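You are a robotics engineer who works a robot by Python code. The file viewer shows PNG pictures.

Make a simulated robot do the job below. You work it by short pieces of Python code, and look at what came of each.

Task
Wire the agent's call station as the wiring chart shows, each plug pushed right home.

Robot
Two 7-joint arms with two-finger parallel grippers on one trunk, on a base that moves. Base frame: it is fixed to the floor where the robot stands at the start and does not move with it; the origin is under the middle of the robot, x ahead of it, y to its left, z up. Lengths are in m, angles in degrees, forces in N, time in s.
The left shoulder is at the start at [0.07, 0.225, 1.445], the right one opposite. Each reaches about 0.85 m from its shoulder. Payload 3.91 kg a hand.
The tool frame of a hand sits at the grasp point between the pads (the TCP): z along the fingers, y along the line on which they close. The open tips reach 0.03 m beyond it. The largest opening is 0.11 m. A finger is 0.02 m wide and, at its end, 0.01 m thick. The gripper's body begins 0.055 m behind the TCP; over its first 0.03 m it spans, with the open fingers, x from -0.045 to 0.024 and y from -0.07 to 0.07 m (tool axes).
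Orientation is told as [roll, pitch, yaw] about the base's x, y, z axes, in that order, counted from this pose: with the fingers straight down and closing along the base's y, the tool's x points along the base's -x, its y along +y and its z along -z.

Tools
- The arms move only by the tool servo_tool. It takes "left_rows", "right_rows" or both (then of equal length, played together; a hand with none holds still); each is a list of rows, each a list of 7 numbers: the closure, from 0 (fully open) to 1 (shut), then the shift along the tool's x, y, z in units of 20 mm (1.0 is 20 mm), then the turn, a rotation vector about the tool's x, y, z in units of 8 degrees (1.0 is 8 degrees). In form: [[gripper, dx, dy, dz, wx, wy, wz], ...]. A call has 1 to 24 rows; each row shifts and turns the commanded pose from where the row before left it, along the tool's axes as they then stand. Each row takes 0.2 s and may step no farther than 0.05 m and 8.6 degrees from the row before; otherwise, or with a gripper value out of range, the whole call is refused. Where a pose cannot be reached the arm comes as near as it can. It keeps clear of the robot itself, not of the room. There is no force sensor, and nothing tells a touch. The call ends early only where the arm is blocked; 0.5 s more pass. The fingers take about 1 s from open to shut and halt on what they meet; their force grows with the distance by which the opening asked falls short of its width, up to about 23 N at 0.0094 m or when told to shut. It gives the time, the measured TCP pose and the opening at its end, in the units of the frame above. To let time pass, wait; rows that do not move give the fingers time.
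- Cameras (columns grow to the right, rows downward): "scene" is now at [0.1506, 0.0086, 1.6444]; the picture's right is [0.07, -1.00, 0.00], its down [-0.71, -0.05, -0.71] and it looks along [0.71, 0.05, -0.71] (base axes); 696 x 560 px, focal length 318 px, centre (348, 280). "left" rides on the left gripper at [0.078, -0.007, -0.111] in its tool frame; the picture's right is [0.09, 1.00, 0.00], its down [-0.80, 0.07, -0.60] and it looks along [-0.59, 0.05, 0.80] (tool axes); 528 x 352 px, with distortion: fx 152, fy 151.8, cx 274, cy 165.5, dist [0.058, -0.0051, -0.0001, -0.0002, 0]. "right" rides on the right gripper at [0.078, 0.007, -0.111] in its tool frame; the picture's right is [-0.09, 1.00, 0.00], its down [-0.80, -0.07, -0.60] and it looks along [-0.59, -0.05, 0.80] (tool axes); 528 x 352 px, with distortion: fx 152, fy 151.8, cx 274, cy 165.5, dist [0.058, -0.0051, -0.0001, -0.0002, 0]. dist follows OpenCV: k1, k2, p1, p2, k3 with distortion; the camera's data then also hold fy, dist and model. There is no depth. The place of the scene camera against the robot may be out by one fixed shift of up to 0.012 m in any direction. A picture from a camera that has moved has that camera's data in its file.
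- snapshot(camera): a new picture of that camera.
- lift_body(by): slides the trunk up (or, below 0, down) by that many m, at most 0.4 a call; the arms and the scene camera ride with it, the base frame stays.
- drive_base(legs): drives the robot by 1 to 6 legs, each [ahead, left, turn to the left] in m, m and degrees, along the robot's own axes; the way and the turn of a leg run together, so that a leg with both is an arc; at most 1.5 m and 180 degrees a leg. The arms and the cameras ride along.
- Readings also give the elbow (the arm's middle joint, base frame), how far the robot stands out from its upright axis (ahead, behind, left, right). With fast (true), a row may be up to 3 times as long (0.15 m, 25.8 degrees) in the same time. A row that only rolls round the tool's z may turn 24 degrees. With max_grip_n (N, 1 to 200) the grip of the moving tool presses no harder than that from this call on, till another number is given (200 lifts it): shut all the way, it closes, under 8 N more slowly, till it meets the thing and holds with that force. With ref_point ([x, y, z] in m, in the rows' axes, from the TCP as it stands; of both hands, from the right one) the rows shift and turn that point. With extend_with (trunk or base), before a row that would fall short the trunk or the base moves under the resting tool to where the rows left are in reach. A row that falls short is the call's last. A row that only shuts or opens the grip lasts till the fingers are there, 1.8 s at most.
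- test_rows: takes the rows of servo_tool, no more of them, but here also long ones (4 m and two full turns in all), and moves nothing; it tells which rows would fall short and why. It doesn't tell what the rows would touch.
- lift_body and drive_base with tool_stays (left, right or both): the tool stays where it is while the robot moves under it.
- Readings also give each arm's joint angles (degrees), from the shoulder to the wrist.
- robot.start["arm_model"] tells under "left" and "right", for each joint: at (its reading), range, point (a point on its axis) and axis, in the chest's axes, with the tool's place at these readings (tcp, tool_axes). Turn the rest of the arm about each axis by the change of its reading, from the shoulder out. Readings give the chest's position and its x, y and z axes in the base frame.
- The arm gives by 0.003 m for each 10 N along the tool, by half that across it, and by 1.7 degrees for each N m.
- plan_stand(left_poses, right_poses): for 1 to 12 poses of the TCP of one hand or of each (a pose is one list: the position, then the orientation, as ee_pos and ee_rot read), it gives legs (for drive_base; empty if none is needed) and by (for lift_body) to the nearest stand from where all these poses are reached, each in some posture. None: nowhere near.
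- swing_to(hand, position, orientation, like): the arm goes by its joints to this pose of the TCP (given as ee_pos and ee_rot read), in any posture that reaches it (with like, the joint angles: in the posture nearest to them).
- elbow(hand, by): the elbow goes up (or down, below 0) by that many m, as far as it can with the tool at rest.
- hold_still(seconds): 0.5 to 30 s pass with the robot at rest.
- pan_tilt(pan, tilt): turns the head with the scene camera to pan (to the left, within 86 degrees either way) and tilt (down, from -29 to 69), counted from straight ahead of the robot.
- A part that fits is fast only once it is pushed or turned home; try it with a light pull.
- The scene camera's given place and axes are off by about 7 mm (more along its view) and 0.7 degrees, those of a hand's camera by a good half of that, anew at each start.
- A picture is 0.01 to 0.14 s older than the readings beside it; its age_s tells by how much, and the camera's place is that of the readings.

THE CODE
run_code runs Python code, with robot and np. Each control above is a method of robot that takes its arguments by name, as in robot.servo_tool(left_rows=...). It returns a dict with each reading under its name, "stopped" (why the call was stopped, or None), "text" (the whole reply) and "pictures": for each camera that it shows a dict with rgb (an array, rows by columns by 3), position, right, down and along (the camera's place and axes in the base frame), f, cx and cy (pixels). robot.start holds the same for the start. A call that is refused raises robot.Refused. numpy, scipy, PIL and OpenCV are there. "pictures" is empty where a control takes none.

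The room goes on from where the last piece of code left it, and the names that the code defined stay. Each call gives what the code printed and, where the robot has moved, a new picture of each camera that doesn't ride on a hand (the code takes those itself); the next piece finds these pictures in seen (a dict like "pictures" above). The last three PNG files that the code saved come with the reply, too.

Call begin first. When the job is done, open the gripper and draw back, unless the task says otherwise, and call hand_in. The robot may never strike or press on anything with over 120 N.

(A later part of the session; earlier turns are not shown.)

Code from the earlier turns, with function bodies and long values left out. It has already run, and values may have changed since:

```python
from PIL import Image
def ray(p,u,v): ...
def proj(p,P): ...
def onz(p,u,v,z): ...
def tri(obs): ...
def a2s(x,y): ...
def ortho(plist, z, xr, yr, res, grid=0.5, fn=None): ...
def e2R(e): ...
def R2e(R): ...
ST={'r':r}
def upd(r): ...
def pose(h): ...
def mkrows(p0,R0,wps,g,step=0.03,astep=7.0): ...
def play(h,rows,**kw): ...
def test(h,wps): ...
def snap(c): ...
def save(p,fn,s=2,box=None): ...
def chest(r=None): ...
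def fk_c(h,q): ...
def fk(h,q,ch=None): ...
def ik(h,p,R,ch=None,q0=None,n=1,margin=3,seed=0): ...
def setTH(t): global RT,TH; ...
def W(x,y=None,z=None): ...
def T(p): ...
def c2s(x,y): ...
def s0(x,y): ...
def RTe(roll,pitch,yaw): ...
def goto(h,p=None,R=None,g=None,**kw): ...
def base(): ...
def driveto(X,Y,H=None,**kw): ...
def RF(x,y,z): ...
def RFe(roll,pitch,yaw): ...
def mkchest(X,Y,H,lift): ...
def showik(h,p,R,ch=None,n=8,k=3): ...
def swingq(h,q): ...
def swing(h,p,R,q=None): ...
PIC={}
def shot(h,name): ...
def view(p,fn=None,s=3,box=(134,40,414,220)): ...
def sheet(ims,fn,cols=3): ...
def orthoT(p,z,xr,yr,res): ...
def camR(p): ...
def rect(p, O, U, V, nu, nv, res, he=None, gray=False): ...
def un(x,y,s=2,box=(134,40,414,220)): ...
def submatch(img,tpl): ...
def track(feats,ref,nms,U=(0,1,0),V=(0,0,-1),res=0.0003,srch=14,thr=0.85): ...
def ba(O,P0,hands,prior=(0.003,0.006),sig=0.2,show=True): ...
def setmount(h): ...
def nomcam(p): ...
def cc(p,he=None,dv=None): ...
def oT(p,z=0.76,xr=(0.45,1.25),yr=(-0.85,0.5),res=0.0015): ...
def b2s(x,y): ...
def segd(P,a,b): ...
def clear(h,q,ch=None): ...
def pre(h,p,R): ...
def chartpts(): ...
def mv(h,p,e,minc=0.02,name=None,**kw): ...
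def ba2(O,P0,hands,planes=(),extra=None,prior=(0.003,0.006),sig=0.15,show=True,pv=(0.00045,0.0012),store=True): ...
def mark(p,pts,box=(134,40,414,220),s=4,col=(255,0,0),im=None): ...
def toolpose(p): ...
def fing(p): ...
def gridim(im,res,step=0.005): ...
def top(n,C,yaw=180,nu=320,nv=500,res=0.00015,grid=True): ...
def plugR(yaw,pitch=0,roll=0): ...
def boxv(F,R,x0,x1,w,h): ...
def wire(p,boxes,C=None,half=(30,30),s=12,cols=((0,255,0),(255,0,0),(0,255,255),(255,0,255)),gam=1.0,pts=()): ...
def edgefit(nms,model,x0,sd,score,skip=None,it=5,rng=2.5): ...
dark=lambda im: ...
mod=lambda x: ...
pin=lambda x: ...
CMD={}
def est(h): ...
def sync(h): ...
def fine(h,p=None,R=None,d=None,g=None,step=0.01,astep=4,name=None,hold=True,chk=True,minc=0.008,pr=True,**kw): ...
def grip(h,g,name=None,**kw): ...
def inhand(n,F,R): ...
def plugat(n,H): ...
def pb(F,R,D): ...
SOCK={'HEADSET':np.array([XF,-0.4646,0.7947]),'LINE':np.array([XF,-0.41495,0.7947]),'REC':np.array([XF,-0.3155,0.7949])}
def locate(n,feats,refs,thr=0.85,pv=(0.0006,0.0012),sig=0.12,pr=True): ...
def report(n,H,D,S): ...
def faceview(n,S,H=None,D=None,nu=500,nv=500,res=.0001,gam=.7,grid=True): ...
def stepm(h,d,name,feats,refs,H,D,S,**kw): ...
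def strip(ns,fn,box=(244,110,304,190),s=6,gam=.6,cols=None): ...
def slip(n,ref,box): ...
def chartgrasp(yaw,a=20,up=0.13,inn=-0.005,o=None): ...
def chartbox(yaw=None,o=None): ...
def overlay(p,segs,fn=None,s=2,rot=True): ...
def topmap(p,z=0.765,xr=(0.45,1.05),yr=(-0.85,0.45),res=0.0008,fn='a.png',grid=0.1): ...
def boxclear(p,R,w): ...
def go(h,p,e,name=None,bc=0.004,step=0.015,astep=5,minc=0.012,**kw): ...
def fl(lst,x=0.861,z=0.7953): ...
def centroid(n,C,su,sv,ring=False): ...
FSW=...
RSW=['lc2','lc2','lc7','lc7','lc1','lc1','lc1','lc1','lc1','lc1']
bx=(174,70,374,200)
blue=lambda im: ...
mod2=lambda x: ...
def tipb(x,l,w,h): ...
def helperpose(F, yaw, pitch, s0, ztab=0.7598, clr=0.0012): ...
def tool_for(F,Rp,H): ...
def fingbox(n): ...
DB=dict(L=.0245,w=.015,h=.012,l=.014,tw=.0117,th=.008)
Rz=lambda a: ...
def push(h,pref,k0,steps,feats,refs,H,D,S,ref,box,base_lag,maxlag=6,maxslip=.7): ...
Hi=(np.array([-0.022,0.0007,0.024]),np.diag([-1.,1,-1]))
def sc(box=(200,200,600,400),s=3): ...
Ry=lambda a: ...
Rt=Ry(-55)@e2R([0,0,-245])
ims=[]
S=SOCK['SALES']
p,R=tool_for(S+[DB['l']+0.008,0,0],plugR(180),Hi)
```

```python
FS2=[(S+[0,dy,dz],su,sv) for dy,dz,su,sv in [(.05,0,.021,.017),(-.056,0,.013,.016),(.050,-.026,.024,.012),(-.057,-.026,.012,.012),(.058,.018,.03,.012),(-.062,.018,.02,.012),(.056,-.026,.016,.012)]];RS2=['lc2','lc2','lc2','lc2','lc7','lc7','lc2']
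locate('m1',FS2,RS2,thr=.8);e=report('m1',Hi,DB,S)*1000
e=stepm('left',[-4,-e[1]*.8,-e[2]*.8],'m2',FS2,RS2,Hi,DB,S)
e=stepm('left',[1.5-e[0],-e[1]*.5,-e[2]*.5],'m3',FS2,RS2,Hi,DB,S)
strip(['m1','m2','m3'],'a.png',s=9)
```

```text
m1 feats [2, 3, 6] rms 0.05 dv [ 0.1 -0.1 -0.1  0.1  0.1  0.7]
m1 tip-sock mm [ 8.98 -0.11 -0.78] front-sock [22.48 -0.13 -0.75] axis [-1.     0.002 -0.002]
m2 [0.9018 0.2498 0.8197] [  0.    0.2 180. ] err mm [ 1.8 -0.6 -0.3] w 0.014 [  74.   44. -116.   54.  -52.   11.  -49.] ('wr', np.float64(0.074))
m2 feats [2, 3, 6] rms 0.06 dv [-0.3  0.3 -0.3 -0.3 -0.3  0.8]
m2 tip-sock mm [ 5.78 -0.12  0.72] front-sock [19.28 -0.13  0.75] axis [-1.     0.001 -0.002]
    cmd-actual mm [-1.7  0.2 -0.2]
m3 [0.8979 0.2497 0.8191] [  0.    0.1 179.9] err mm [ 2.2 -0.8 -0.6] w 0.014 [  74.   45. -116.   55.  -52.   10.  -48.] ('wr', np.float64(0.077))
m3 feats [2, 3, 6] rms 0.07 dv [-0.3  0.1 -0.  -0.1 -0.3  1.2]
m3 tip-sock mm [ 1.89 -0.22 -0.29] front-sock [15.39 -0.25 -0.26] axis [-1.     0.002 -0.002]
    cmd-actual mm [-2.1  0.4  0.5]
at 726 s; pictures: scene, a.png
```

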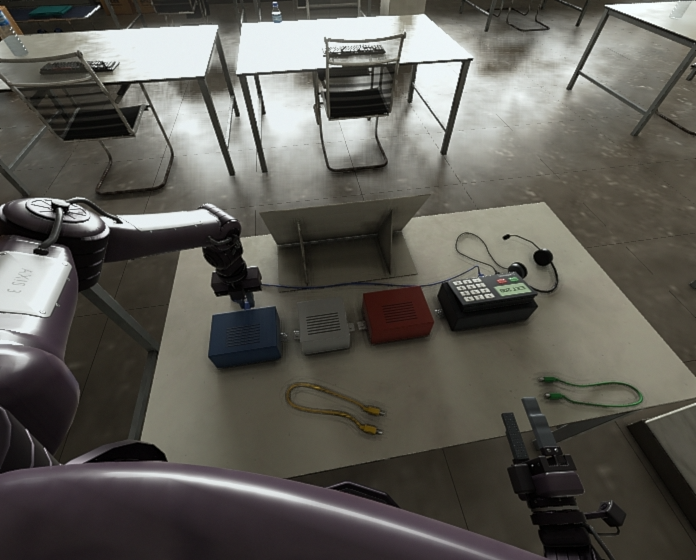

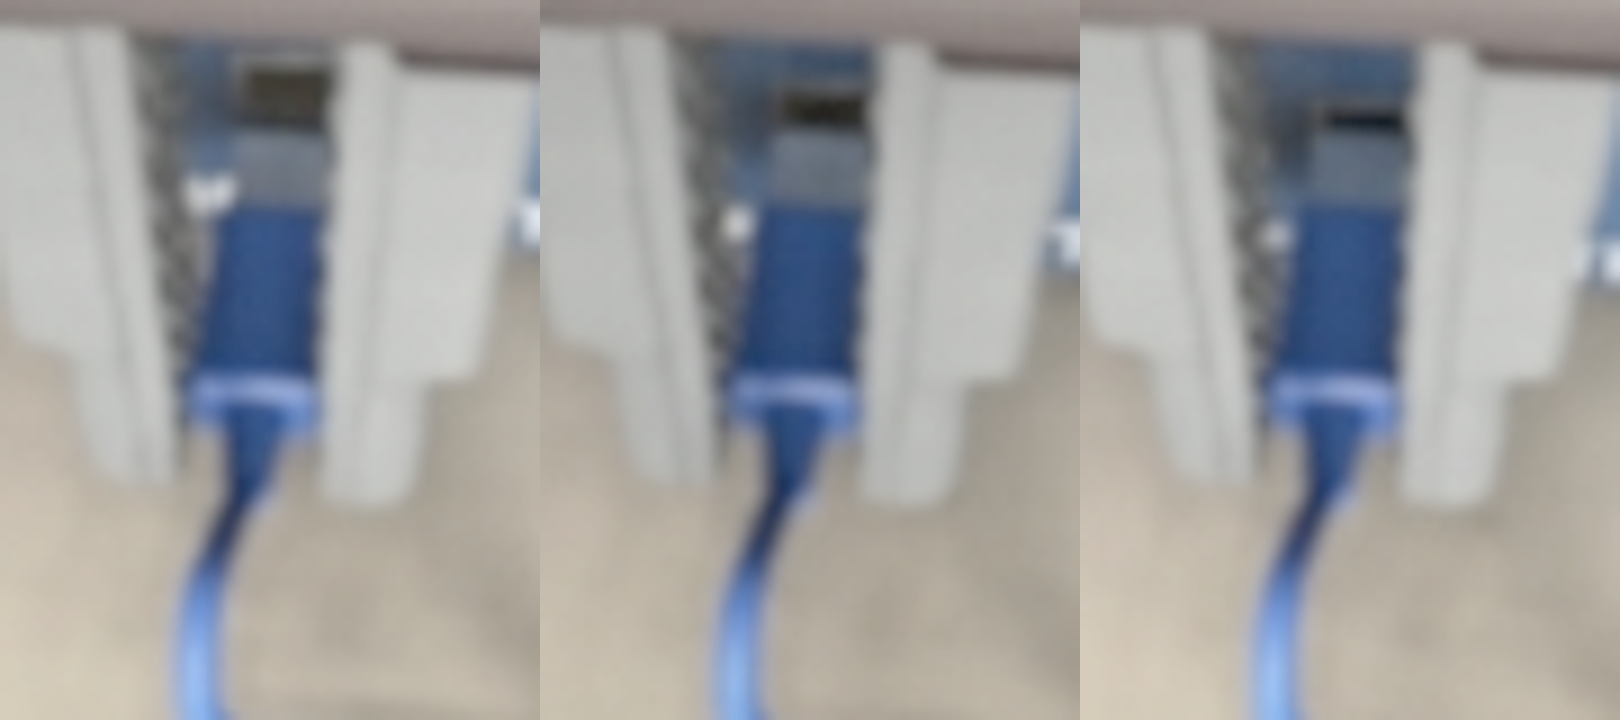

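```python
RS2[0]='m3';RS2[1]='m3'
SB=(271,141,284,153)
ns=push('left','m',4,[[-2,0.3,0.2],[-2.5,0,0],[-2.5,0,0]],FS2,RS2,Hi,DB,S,'m2',SB,-1.8,maxlag=3)
if report(ns[-1],Hi,DB,S)[0]<-0.0025:
    ns+=push('left','m',7,[[-2,0,0]]*9,FS2,RS2,Hi,DB,S,'m2',SB,-1.8,maxlag=6.8)
strip(ns[-4:],'a.png',s=7)
```

```text
m4 nf 5 front-sock [13.14  0.49  1.01] axis [ 0.003 -0.003] lag 0.0 slip [-0.07000000029802322, -0.009999999776482582, 1.0] w 0.014
m5 nf 5 front-sock [11.33  0.49  0.84] axis [ 0.001 -0.003] lag 0.7 slip [-0.05000000074505806, -0.009999999776482582, 1.0] w 0.014
m6 nf 7 front-sock [9.41 0.04 0.4 ] axis [0.001 0.001] lag 1.4 slip [-0.03999999910593033, -0.029999999329447746, 1.0] w 0.014
m6 tip-sock mm [-4.09  0.06  0.41] front-sock [9.41 0.04 0.4 ] axis [-1.     0.001  0.001]
m7 nf 7 front-sock [8.47 0.07 0.39] axis [ 0.    -0.003] lag 2.4 slip [-0.03999999910593033, -0.009999999776482582, 1.0] w 0.014
m8 nf 7 front-sock [6.33 0.06 0.27] axis [0.001 0.   ] lag 2.3 slip [-0.07999999821186066, -0.009999999776482582, 0.99] w 0.014
m9 nf 7 front-sock [5.63 0.07 0.4 ] axis [-0.    -0.005] lag 3.5 slip [0.009999999776482582, -0.029999999329447746, 1.0] w 0.014
m10 nf 7 front-sock [4.85 0.16 0.39] axis [-0.001 -0.01 ] lag 4.6 slip [-0.07999999821186066, -0.03999999910593033, 0.99] w 0.014
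m11 nf 7 front-sock [4.15 0.19 0.39] axis [-0.001 -0.012] lag 5.8 slip [-0.05999999865889549, -0.019999999552965164, 0.99] w 0.014
m12 nf 7 front-sock [0.5  0.09 0.37] axis [-0.001 -0.008] lag 4.3 slip [-0.03999999910593033, -0.019999999552965164, 0.99] w 0.014
m13 nf 7 front-sock [-0.23  0.11  0.41] axis [-0.001 -0.011] lag 5.5 slip [0.009999999776482582, -0.03999999910593033, 0.99] w 0.014
m14 nf 7 front-sock [-0.27  0.14  0.39] axis [-0.002 -0.015] lag 7.3 slip [-0.029999999329447746, -0.03999999910593033, 0.99] w 0.014
at 737 s; pictures: scene, a.png
```

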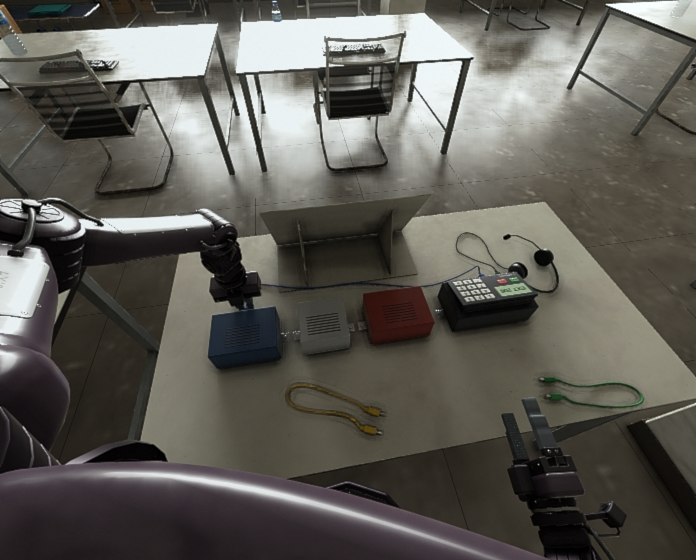

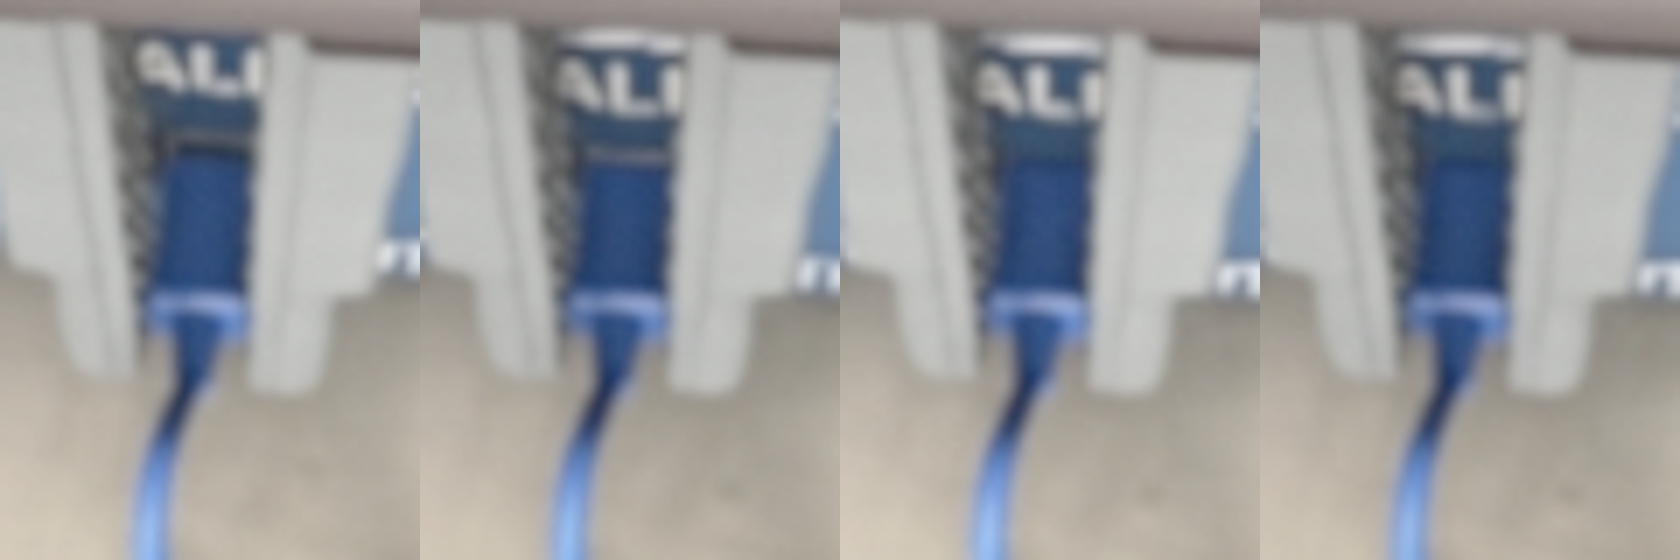

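```python
ns=push('left','m',15,[[7,0,0],[1.6,0,0],[-6.5,0,0],[4.7,0,0]],FS2,RS2,Hi,DB,S,'m2',SB,-1.8,maxlag=10)
grip('left',0.77,name='m20')
fine('left',d=[0.002,0,0.035],name='m21',step=0.008)
go('left',[0.89,0.265,0.885],(0,0,180),name='m22')
for n in ['m21','m22']:locate(n,FS2,RS2,thr=.8)
B=pb(S,plugR(180),DB)[:1]
sheet([wire(PIC[n],B,s=8,half=(56,46),gam=.6) for n in ['m21','m22']],'a.png',2)
go('left',[0.80,0.25,0.89],(0,10,180),step=0.025)
go('left',[0.70,0.22,0.89],(0,0,-120),step=0.025,astep=6,g=0.68)
ch=mkchest(0.24,-0.36,-22,-0.115)
for pp,e in (((0.58,-0.035,0.79),(0,0,-115)),((0.543,-0.02,0.79),(0,0,-115)),((0.895,-0.3155,0.82),(0,0,180)),((0.895,-0.19,0.82),(0,0,180))):
    e_,m,q=ik('left',W(pp),RTe(*e),ch,q0=ST['r']['left_joint angles'])[0];print(e_,m,q.round(),clear('left',q,ch))
```

```text
m15 nf 7 front-sock [-0.23  0.13  0.35] axis [0.001 0.   ] lag 0.8 slip [-0.05999999865889549, -0.029999999329447746, 0.99] w 0.014
m16 nf 7 front-sock [-0.24  0.16  0.24] axis [0.    0.007] lag -0.7 slip [-0.09000000357627869, 0.0, 0.99] w 0.014
m17 nf 7 front-sock [-0.25  0.16  0.43] axis [-0.001 -0.008] lag 5.4 slip [-0.03999999910593033, -0.029999999329447746, 0.99] w 0.014
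m18 nf 7 front-sock [-0.21  0.19  0.38] axis [0.    0.001] lag 1.0 slip [-0.07000000029802322, -0.029999999329447746, 0.99] w 0.014
m20 [0.8816 0.2509 0.8196] err mm [ 2.   0.2 -0.2] w 0.025
m21 [0.8831 0.2506 0.8538] [   0.1   -0.1 -180. ] err mm [ 1.6 -0.1 -1.1] w 0.025 [  79.   51. -116.   66.  -55.    7.  -46.] ('cam', np.float64(0.08))
m22 [0.8924 0.2647 0.8844] [   0.1   -0.1 -180. ] err mm [ 2.4 -0.3 -0.6] w 0.025 [  83.   54. -116.   68.  -59.    8.  -48.] ('cam', np.float64(0.085))
m21 feats [0, 1, 2, 3, 4, 5, 6] rms 0.14 dv [-0.4 -0.1  0.2 -0.3 -0.6  0.7]
m22 feats [1, 2, 3, 4, 5, 6] rms 0.25 dv [-0.5  0.3  0.8 -0.2 -1.   0.6]
 [0.8023 0.2498 0.891 ] [   0.2   10.  -179.9] err mm [ 2.3 -0.2  1. ] w 0.025 [  83.   70. -115.  101.  -53.  -16.  -37.] ('cam', np.float64(0.136))
 [0.7026 0.2194 0.8895] [  -0.2    0.  -119.9] err mm [ 2.6 -0.6 -0.5] w 0.0351 [  76.   70. -109.  112.  -61.  -16.   34.] ('body', np.float64(0.211))
2.717628047492598e-16 0.5658439558632149 [ 16.  88. -81. 107. -26. -18.   5.] ('body', np.float64(0.302))
4.3563425905329593e-16 0.5740699569670791 [  9.  91. -83. 110. -18. -18.   3.] ('body', np.float64(0.337))
3.0870763357872047e-16 0.7805115731409056 [ 66.  19. -97.  28. -63.   2. -57.] ('cam', np.float64(0.056))
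4.702413091978351e-16 0.7626524535191096 [ 63.  38. -93.  42. -62.   0. -64.] ('cam', np.float64(0.018))
at 752 s; pictures: scene, a.png
```

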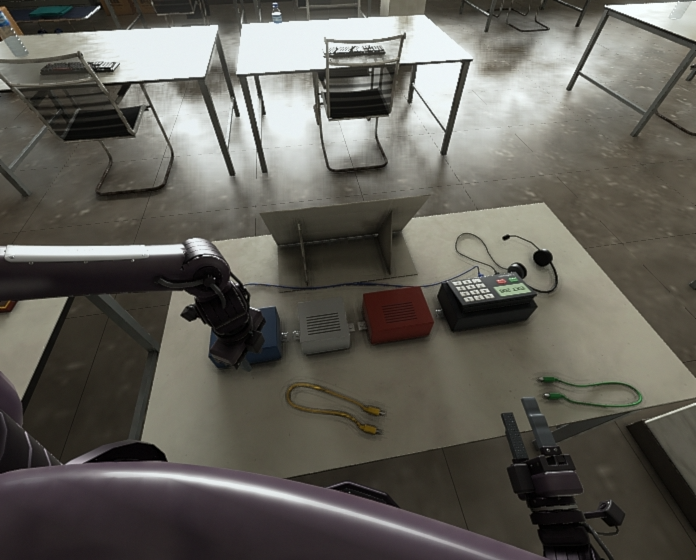

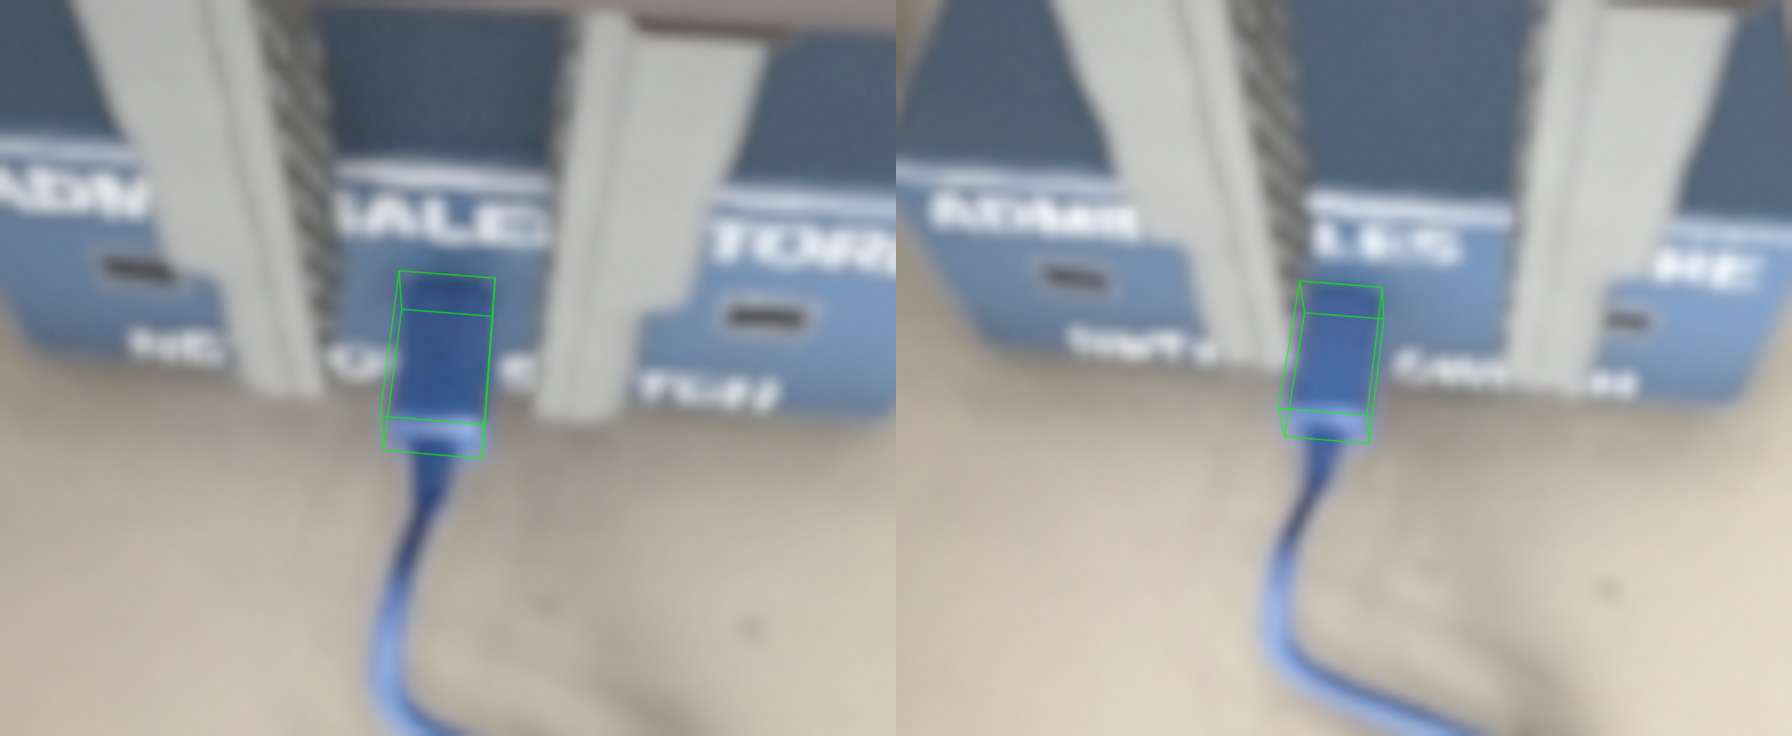

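```python
go('left',[0.66,0.24,0.90],(0,0,-115),step=0.025)
driveto(0.255,-0.40,-25);sync('left');sync('right')
r=upd(robot.pan_tilt(pan=45,tilt=58))
go('left',[0.60,-0.08,0.87],(0,0,-115),step=0.025)
go('left',[0.56,-0.05,0.835],(0,0,-115),name='y0')
go('left',[0.575,-0.075,0.825],(0,-22,-85),name='y1')
go('left',[0.535,-0.05,0.825],(0,-15,-145),name='y2')
go('left',[0.575,-0.045,0.81],(0,0,-115),name='y3')
yn=['y0','y1','y2','y3']
sheet([view(PIC[n],s=4,box=(174,70,374,200)) for n in yn],'a.png',2)
```

```text
[0.6619 0.2392 0.9002] [  -0.1    0.  -114.9] err mm [ 1.9 -0.8  0.2] w 0.0351 [  74.   77. -109.  121.  -62.  -20.   40.] ('body', np.float64(0.248))
base [  0.2551  -0.4028 -25.1   ]
 [ 0.6005 -0.0811  0.8672] [  -0.1    0.  -115.1] err mm [ 0.5 -1.1 -2.8] w 0.0351 [  62.  107. -116.  122.  -39.  -18.    4.] ('body', np.float64(0.31))
y0 [ 0.561  -0.0497  0.8342] [  -0.1   -0.  -115.2] err mm [ 1.   0.3 -0.8] w 0.0351 [  57.  106. -125.  118.  -24.  -17.   -3.] ('body', np.float64(0.34))
y1 [ 0.5763 -0.0734  0.8233] [ -0.  -22.  -85.2] err mm [ 1.3  1.6 -1.7] w 0.0351 [  55.  102. -130.  107.   -6.   10.   25.] ('body', np.float64(0.315))
y2 [ 0.535  -0.0496  0.8229] [   0.1  -15.  -145.1] err mm [-0.   0.4 -2.1] w 0.0351 [  46.   99. -117.  108.  -27.    2.  -30.] ('cam', np.float64(0.341))
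y3 [ 0.5757 -0.0442  0.8088] [  -0.2    0.  -115. ] err mm [ 0.7  0.8 -1.2] w 0.0351 [  47.   98. -118.  111.  -19.  -14.    1.] ('body', np.float64(0.317))
at 771 s; pictures: scene, a.png
```

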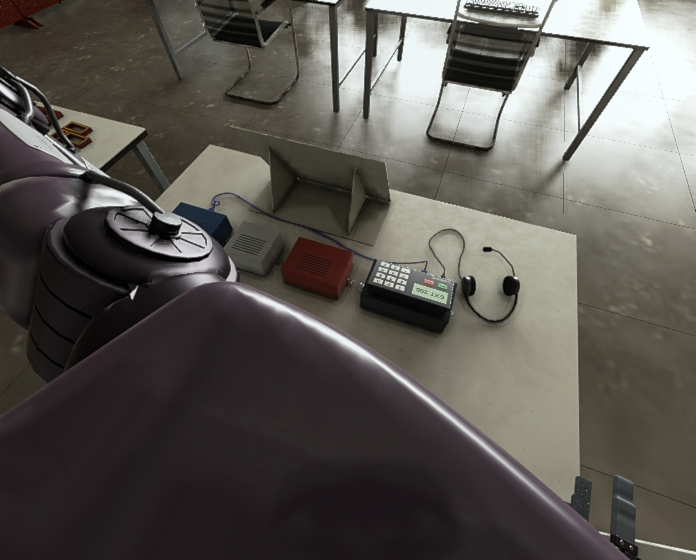

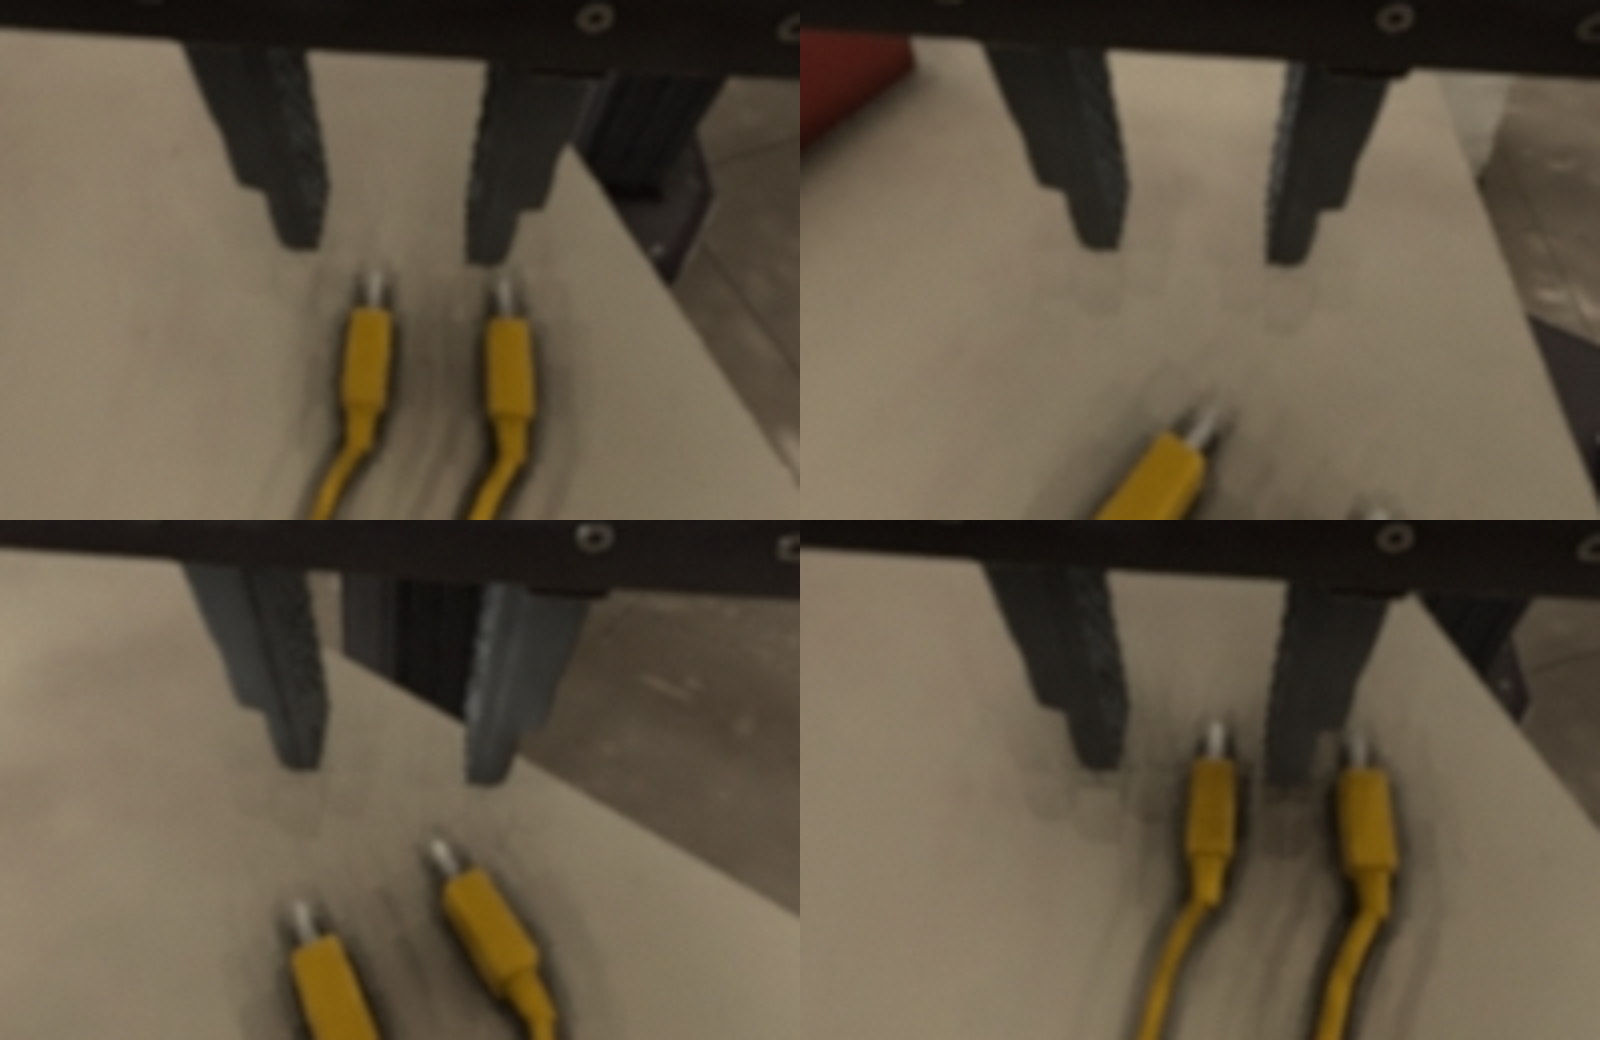

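```python
yel=lambda im:(im[...,0]+im[...,1])/2-im[...,2]*1.2
o1=[(cc(PIC['y0']),*un(367,360,4,bx)),(cc(PIC['y3']),*un(1212-800,808-520,4,bx))]
Y1=T(onz(cc(PIC['y3']),*un(1212-800,808-520,4,bx),.765));Y2=T(onz(cc(PIC['y3']),*un(1366-800,822-520,4,bx),.765));print(Y1,Y2)
def fitplug(ns,C,yaw,score,dims=(.024,.0115,.009),z=.765):
    f=plugR(yaw)[:,0]
    return edgefit(ns,mod2,[C[0]+f[0]*dims[0]/2,C[1]+f[1]*dims[0]/2,z,yaw,*dims,0,0],[.005,.005,.002,8,.0005,.002,.002,2,1],score,skip=lambda a,b:a<4 and b<4)
x1=fitplug(yn,Y1,-114,yel);x2=fitplug(['y0','y2','y3'],Y2,-114,yel);print(x1,x2)
sheet([wire(PIC[n],[mod2(x),pin(x)],s=8,half=(27,34),gam=.7) for x in (x1,x2) for n in yn],'a.png',4)
```

```text
[ 0.5759 -0.0314  0.765 ] [ 0.5394 -0.0144  0.765 ]
edges 228 rms 0.39601900403062534
edges 151 rms 0.42101011874822325
[   0.5716   -0.0422    0.7657 -113.4986    0.024     0.0106    0.0076    0.1137    0.1668] [   0.535    -0.0261    0.766  -113.2551    0.024     0.0099    0.0076    1.2608    0.2488]
at 771 s; pictures: a.png
```

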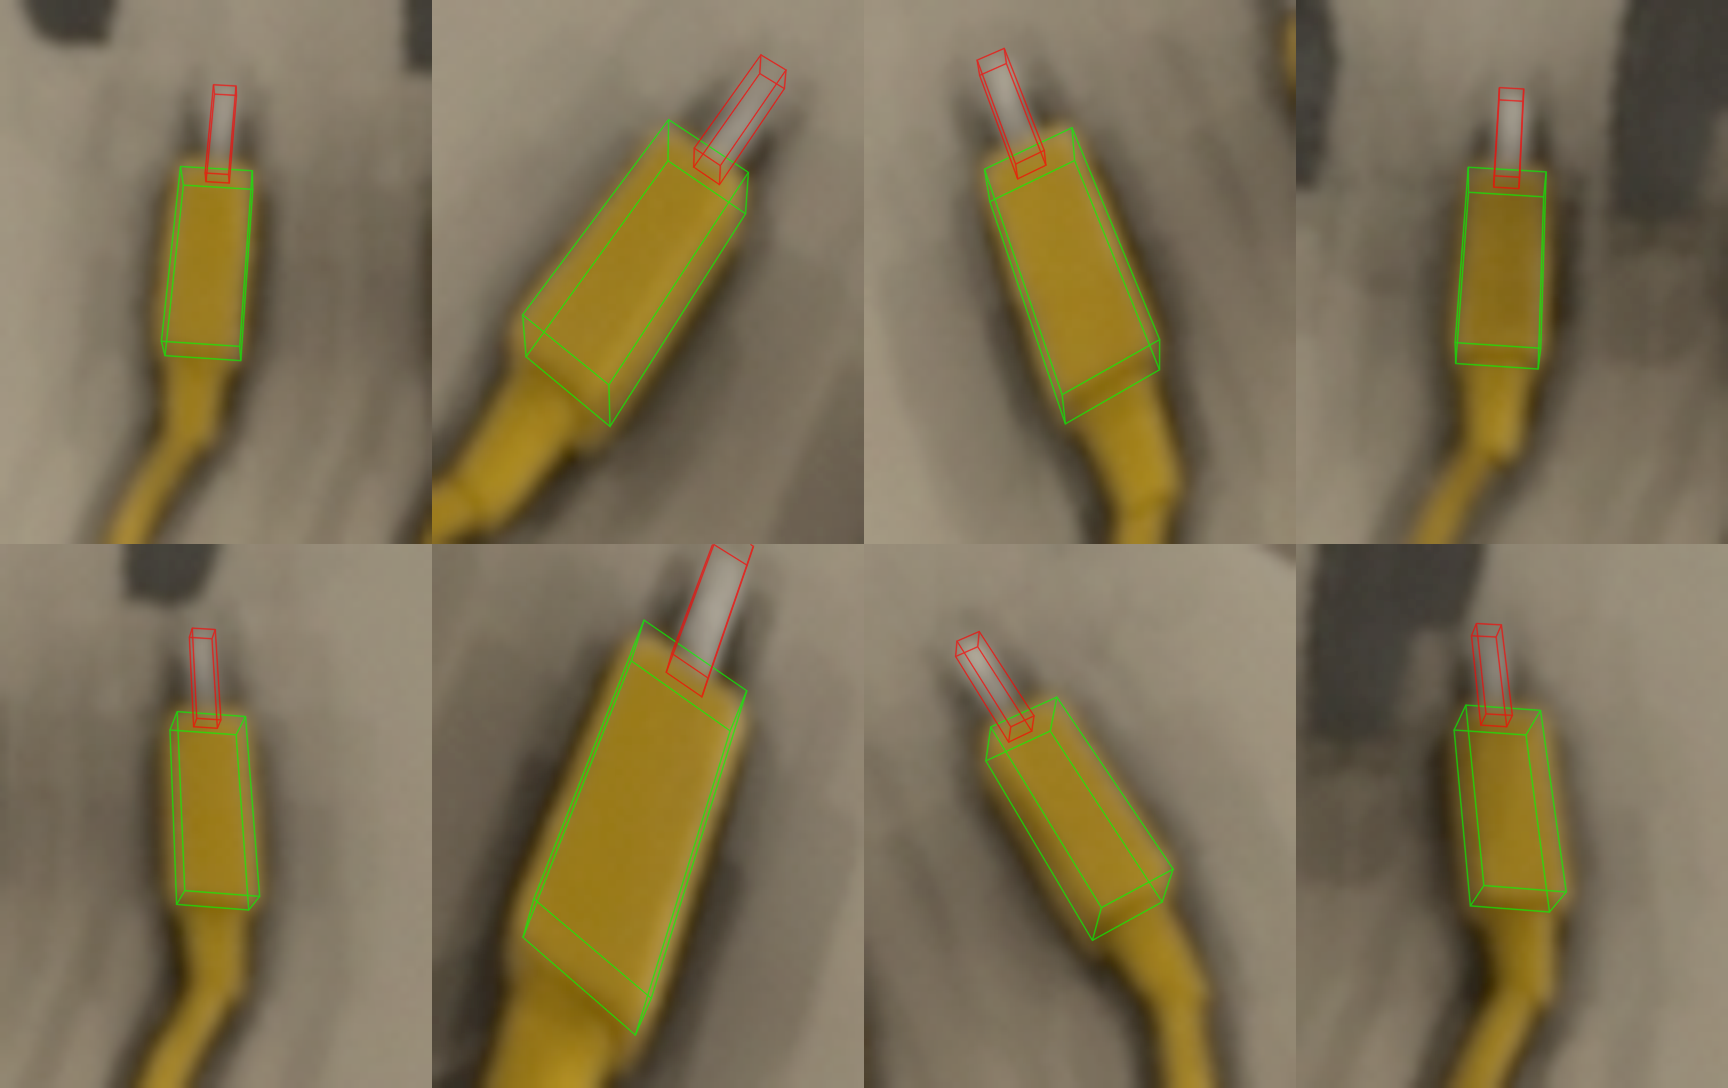

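```python
x1[2]=0.7653;Rp=plugR(x1[3]);G=x1[:3]+Rp@[-0.0135,0,0]
grip('left',0.77)
go('left',[G[0]-.0005,G[1]-.0007,0.803],(0,0,x1[3]),name='y4')
go('left',[G[0]-.0005,G[1]-.0007,0.7922],(0,0,x1[3]),name='y5',step=0.005)
grip('left',0.86,name='y6');grip('left',1.0,name='y7')
hs=[inhand(n,x1[:3],Rp)[0] for n in ['y5','y6','y7']];print(hs)
HY=(np.mean(hs,0)*[1,0,1]+[0,0.0005,0],np.diag([-1.,1,-1]))
fine('left',d=[0,0,0.02],name='y8',step=0.006)
DJ=dict(L=.0245,w=.0115,h=.010,l=.014,tw=.0035,th=.0035)
sheet([wire(PIC['y5'],pb(x1[:3],Rp,DJ),s=10,half=(26,40),gam=.7)]+[wire(PIC[n],pb(*plugat(n,HY),DJ),s=10,half=(26,40),gam=.7) for n in ['y7','y8']],'a.png',3)
```

```text
[ 0.5763 -0.0441  0.8079] err mm [ 1.3  0.9 -2.1] w 0.025
y4 [ 0.5763 -0.0302  0.803 ] [  -0.2   -0.1 -113.6] err mm [-0.2  0.4 -0. ] w 0.025 [  46.   98. -119.  108.  -18.  -12.    2.] ('body', np.float64(0.313))
y5 [ 0.5774 -0.0296  0.79  ] [  -0.2   -0.1 -113.6] err mm [ 0.9  1.  -2.2] w 0.025 [  45.   95. -120.  106.  -16.  -12.    2.] ('body', np.float64(0.308))
y6 [ 0.5772 -0.0299  0.7911] err mm [ 0.8  0.6 -1.1] w 0.015
y7 [ 0.5768 -0.0297  0.7906] err mm [ 0.3  0.8 -1.6] w 0.0097
[array([-0.0138, -0.0001,  0.0247]), array([-0.0136, -0.0002,  0.0257]), array([-0.0136,  0.0003,  0.0252])]
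y8 [ 0.5768 -0.0306  0.8099] [  -0.1    0.2 -113.7] err mm [ 0.4 -0.  -2.3] w 0.0097 [  46.   99. -118.  110.  -19.  -13.    1.] ('body', np.float64(0.316))
at 780 s; pictures: scene, a.png
```

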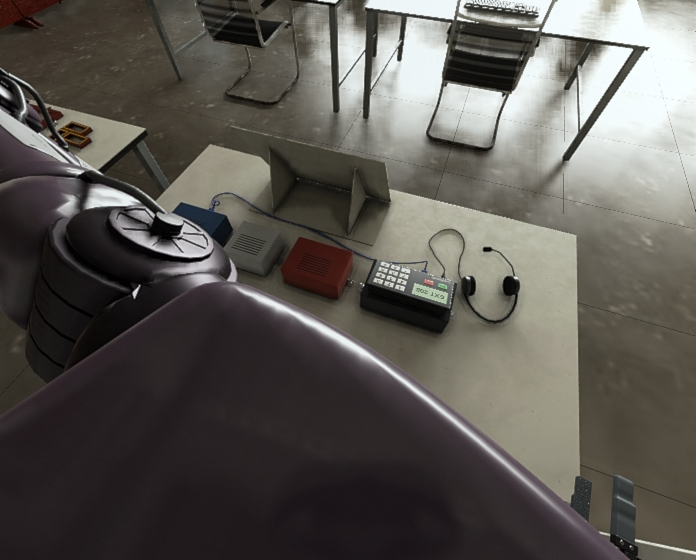

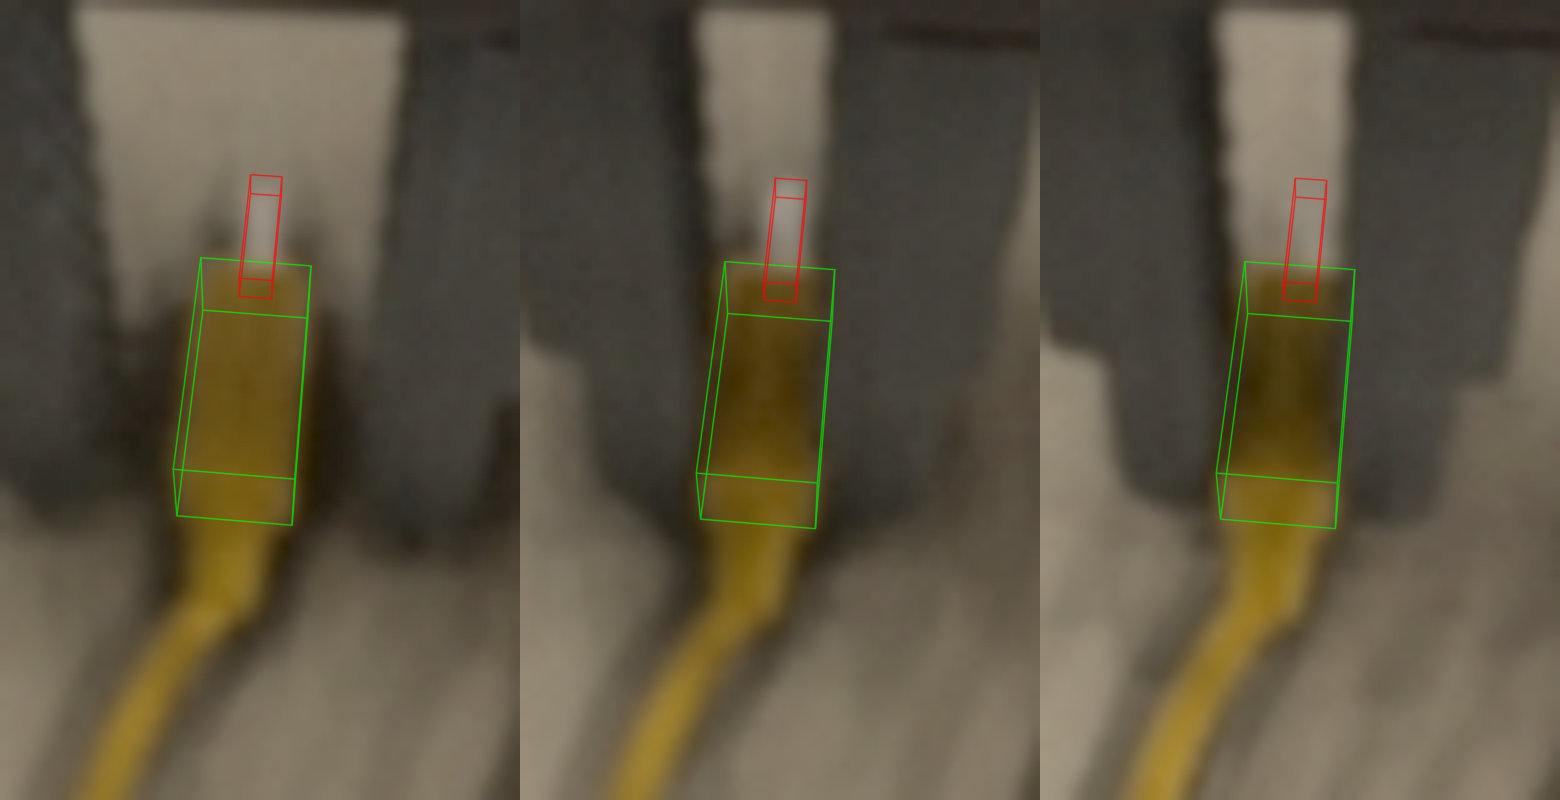

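```python
HY=(np.array([-0.0134,0.0005,0.0247]),np.diag([-1.,1,-1]));DY=dict(L=.0245,w=.0105,h=.012,l=.014,tw=.0035,th=.0035)
go('left',[0.62,-0.10,0.875],(0,0,-130),step=0.012,astep=4)
go('left',[0.76,-0.22,0.885],(0,8,-170),step=0.012,astep=4)
r=upd(robot.pan_tilt(pan=35,tilt=60))
go('left',[0.86,-0.27,0.88],(0,12,180),step=0.012,astep=4,name='n0')
view(PIC['n0'],'a.png',s=3,box=(4,0,524,200));
```

```text
[ 0.6214 -0.0989  0.8729] [  -0.2    0.1 -129.7] err mm [ 1.4  1.1 -2.1] w 0.0097 [  53.  102. -105.  121.  -41.  -17.   -5.] ('cam', np.float64(0.299))
 [ 0.7596 -0.2199  0.8835] [  -0.1    8.  -169.9] err mm [-0.4  0.1 -1.5] w 0.0097 [ 65.  76. -98. 108. -56. -22. -28.] ('cam', np.float64(0.149))
n0 [ 0.8604 -0.2695  0.8784] [   0.    11.9 -180. ] err mm [ 0.4  0.5 -1.6] w 0.0097 [ 67.  62. -95.  88. -56. -19. -42.] ('cam', np.float64(0.056))
at 791 s; pictures: scene, a.png
```

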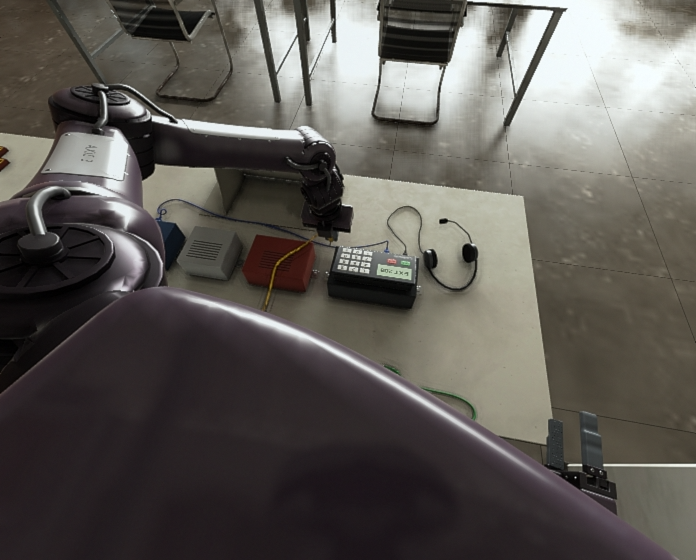

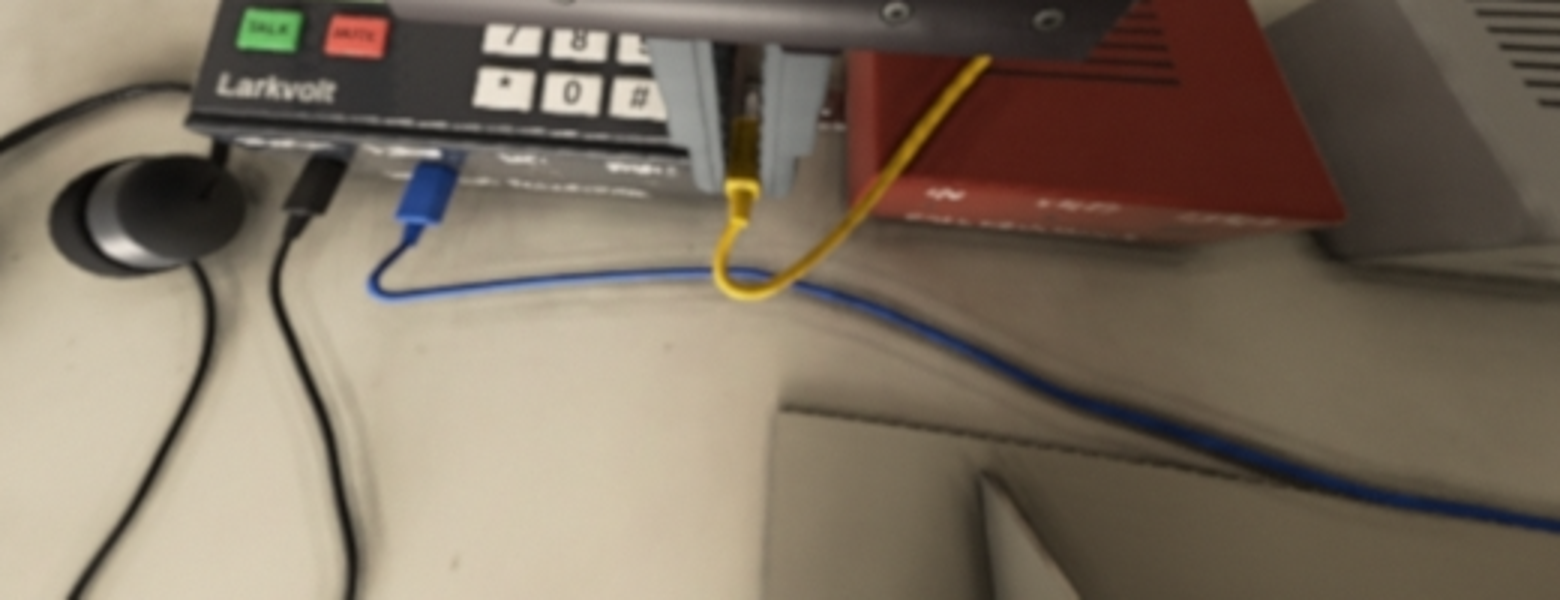

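```python
S=SOCK['REC']
p,R=tool_for(S+[DY['l']+0.007,0,0],plugR(180),HY)
go('left',p+[0,0,0.045],(0,4,180),step=0.01,name='n1')
view(PIC['n1'],'a.png',s=3,box=(4,0,524,200));
def bluepts(n,ur):
    im=PIC[n]['rgb'].astype(float);sb=im[...,2]-im[...,0];out=[]
    for u in ur:
        col=sb[40:135,u];j=col.argmax()
        if col[j]>35: w=np.clip(col[max(0,j-3):j+4]-15,0,None);out.append((u,40+max(0,j-3)+(w*np.arange(len(w))).sum()/w.sum()))
    return out
for n in ['n0','n1']:
    pts=bluepts(n,range(200,380,6))
    for z in (0.765,0.78,0.795):
        P=np.array([T(onz(cc(PIC[n]),u,v,z)) for u,v in pts]);i=np.argsort(P[:,1]);print(n,z,[round(float(np.interp(y,P[i,1],P[i,0])),4) for y in (-0.35,-0.3155,-0.28)])
```

```text
n1 [ 0.8955 -0.3161  0.862 ] [  -0.2    4.1 -180. ] err mm [-0.1 -1.3 -3.4] w 0.0097 [ 69.  46. -94.  66. -63.  -8. -46.] ('cam', np.float64(0.048))
n0 0.765 [0.9035, 0.8989, 0.895]
n0 0.78 [0.9048, 0.9001, 0.8962]
n0 0.795 [0.9061, 0.9014, 0.8974]
n1 0.765 [0.9005, 0.8974, 0.8941]
n1 0.78 [0.9052, 0.9021, 0.8989]
n1 0.795 [0.9099, 0.9068, 0.9037]
at 793 s; pictures: scene, a.png
```

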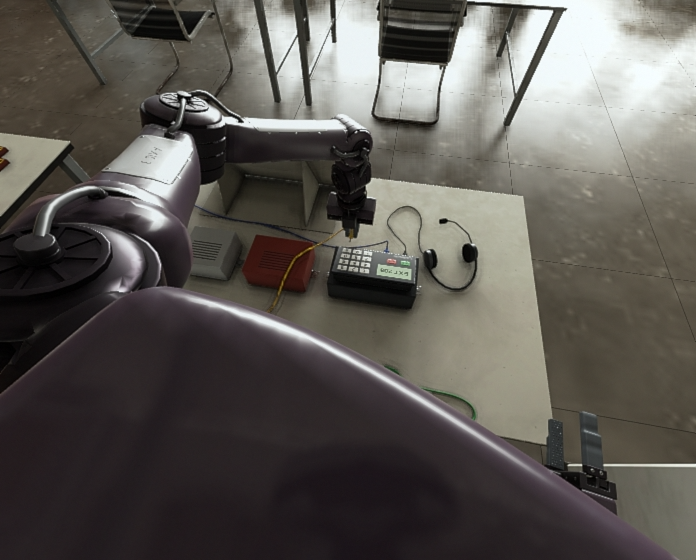

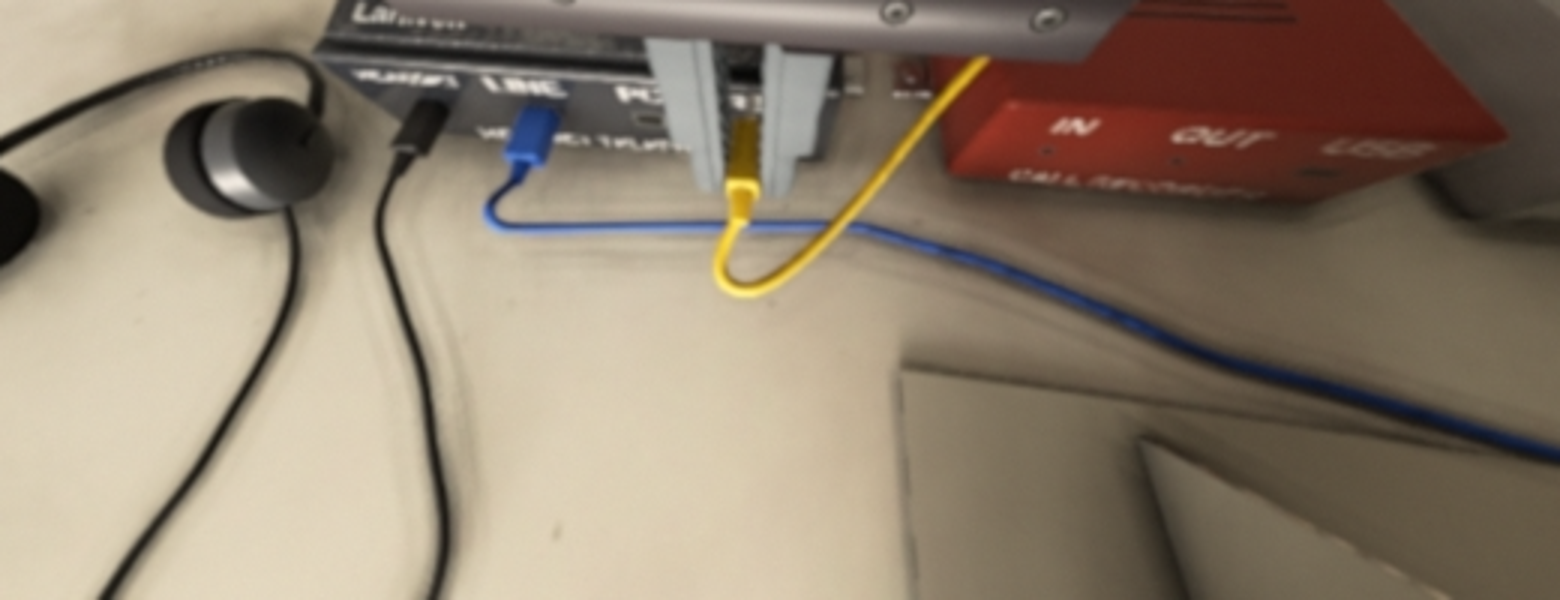

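```python
C0=SOCK['LINE']
FP3=[(C0+[0,dy,dz],su,sv) for dy,dz,su,sv in [(.046,0,.016,.018),(.046,.018,.018,.012),(.0,.018,.036,.012),(-.0497,.018,.046,.012),(.02,-.026,.02,.012),(.04,-.026,.022,.012),(.03,-.026,.03,.012),(.1,.018,.012,.012)]];RP3=['p1','p1','p2','p2','p2','p2','p2','p1']
go('left',p+[0,0.001,0.003],R,step=0.008,name='n2')
locate('n2',FP3,RP3);e=report('n2',HY,DY,S)*1000
e=stepm('left',[4-e[0],-e[1],-e[2]],'n3',FP3,RP3,HY,DY,S)
sheet([wire(PIC['n3'],pb(*plugat('n3',HY),DY),s=8,half=(100,45),gam=.7,pts=[S]),wire(PIC['n3'],[],C=plugat('n3',HY)[0]+[.012,0,0],s=8,half=(100,45),gam=.7)],'a.png',1)
```

```text
n2 [ 0.8956 -0.3138  0.8219] [ -0.2  -0.  180. ] err mm [-0.   0.  -1.5] w 0.0097 [ 66.  39. -96.  52. -62.  -3. -51.] ('cam', np.float64(0.055))
n2 feats [0, 1, 3, 4, 5, 6] rms 0.22 dv [ 0.2 -0.5  0.2  1.   0.  -0.2]
n2 tip-sock mm [7.42 0.96 0.99] front-sock [21.42  0.95  1.  ] axis [-1.     0.001 -0.   ]
n3 [ 0.8918 -0.3154  0.8218] [ -0.2   0.  180. ] err mm [-0.4 -0.7 -0.6] w 0.0097 [ 66.  39. -95.  53. -62.  -3. -50.] ('cam', np.float64(0.057))
n3 feats [0, 1, 2, 3, 4, 6] rms 0.07 dv [ 0.1 -1.  -0.   0.6  0.7 -0.1]
n3 tip-sock mm [ 4.15 -0.7   0.75] front-sock [18.15 -0.7   0.76] axis [-1.    -0.    -0.001]
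    cmd-actual mm [-0.5  0.8  1.2]
at 796 s; pictures: scene, a.png
```

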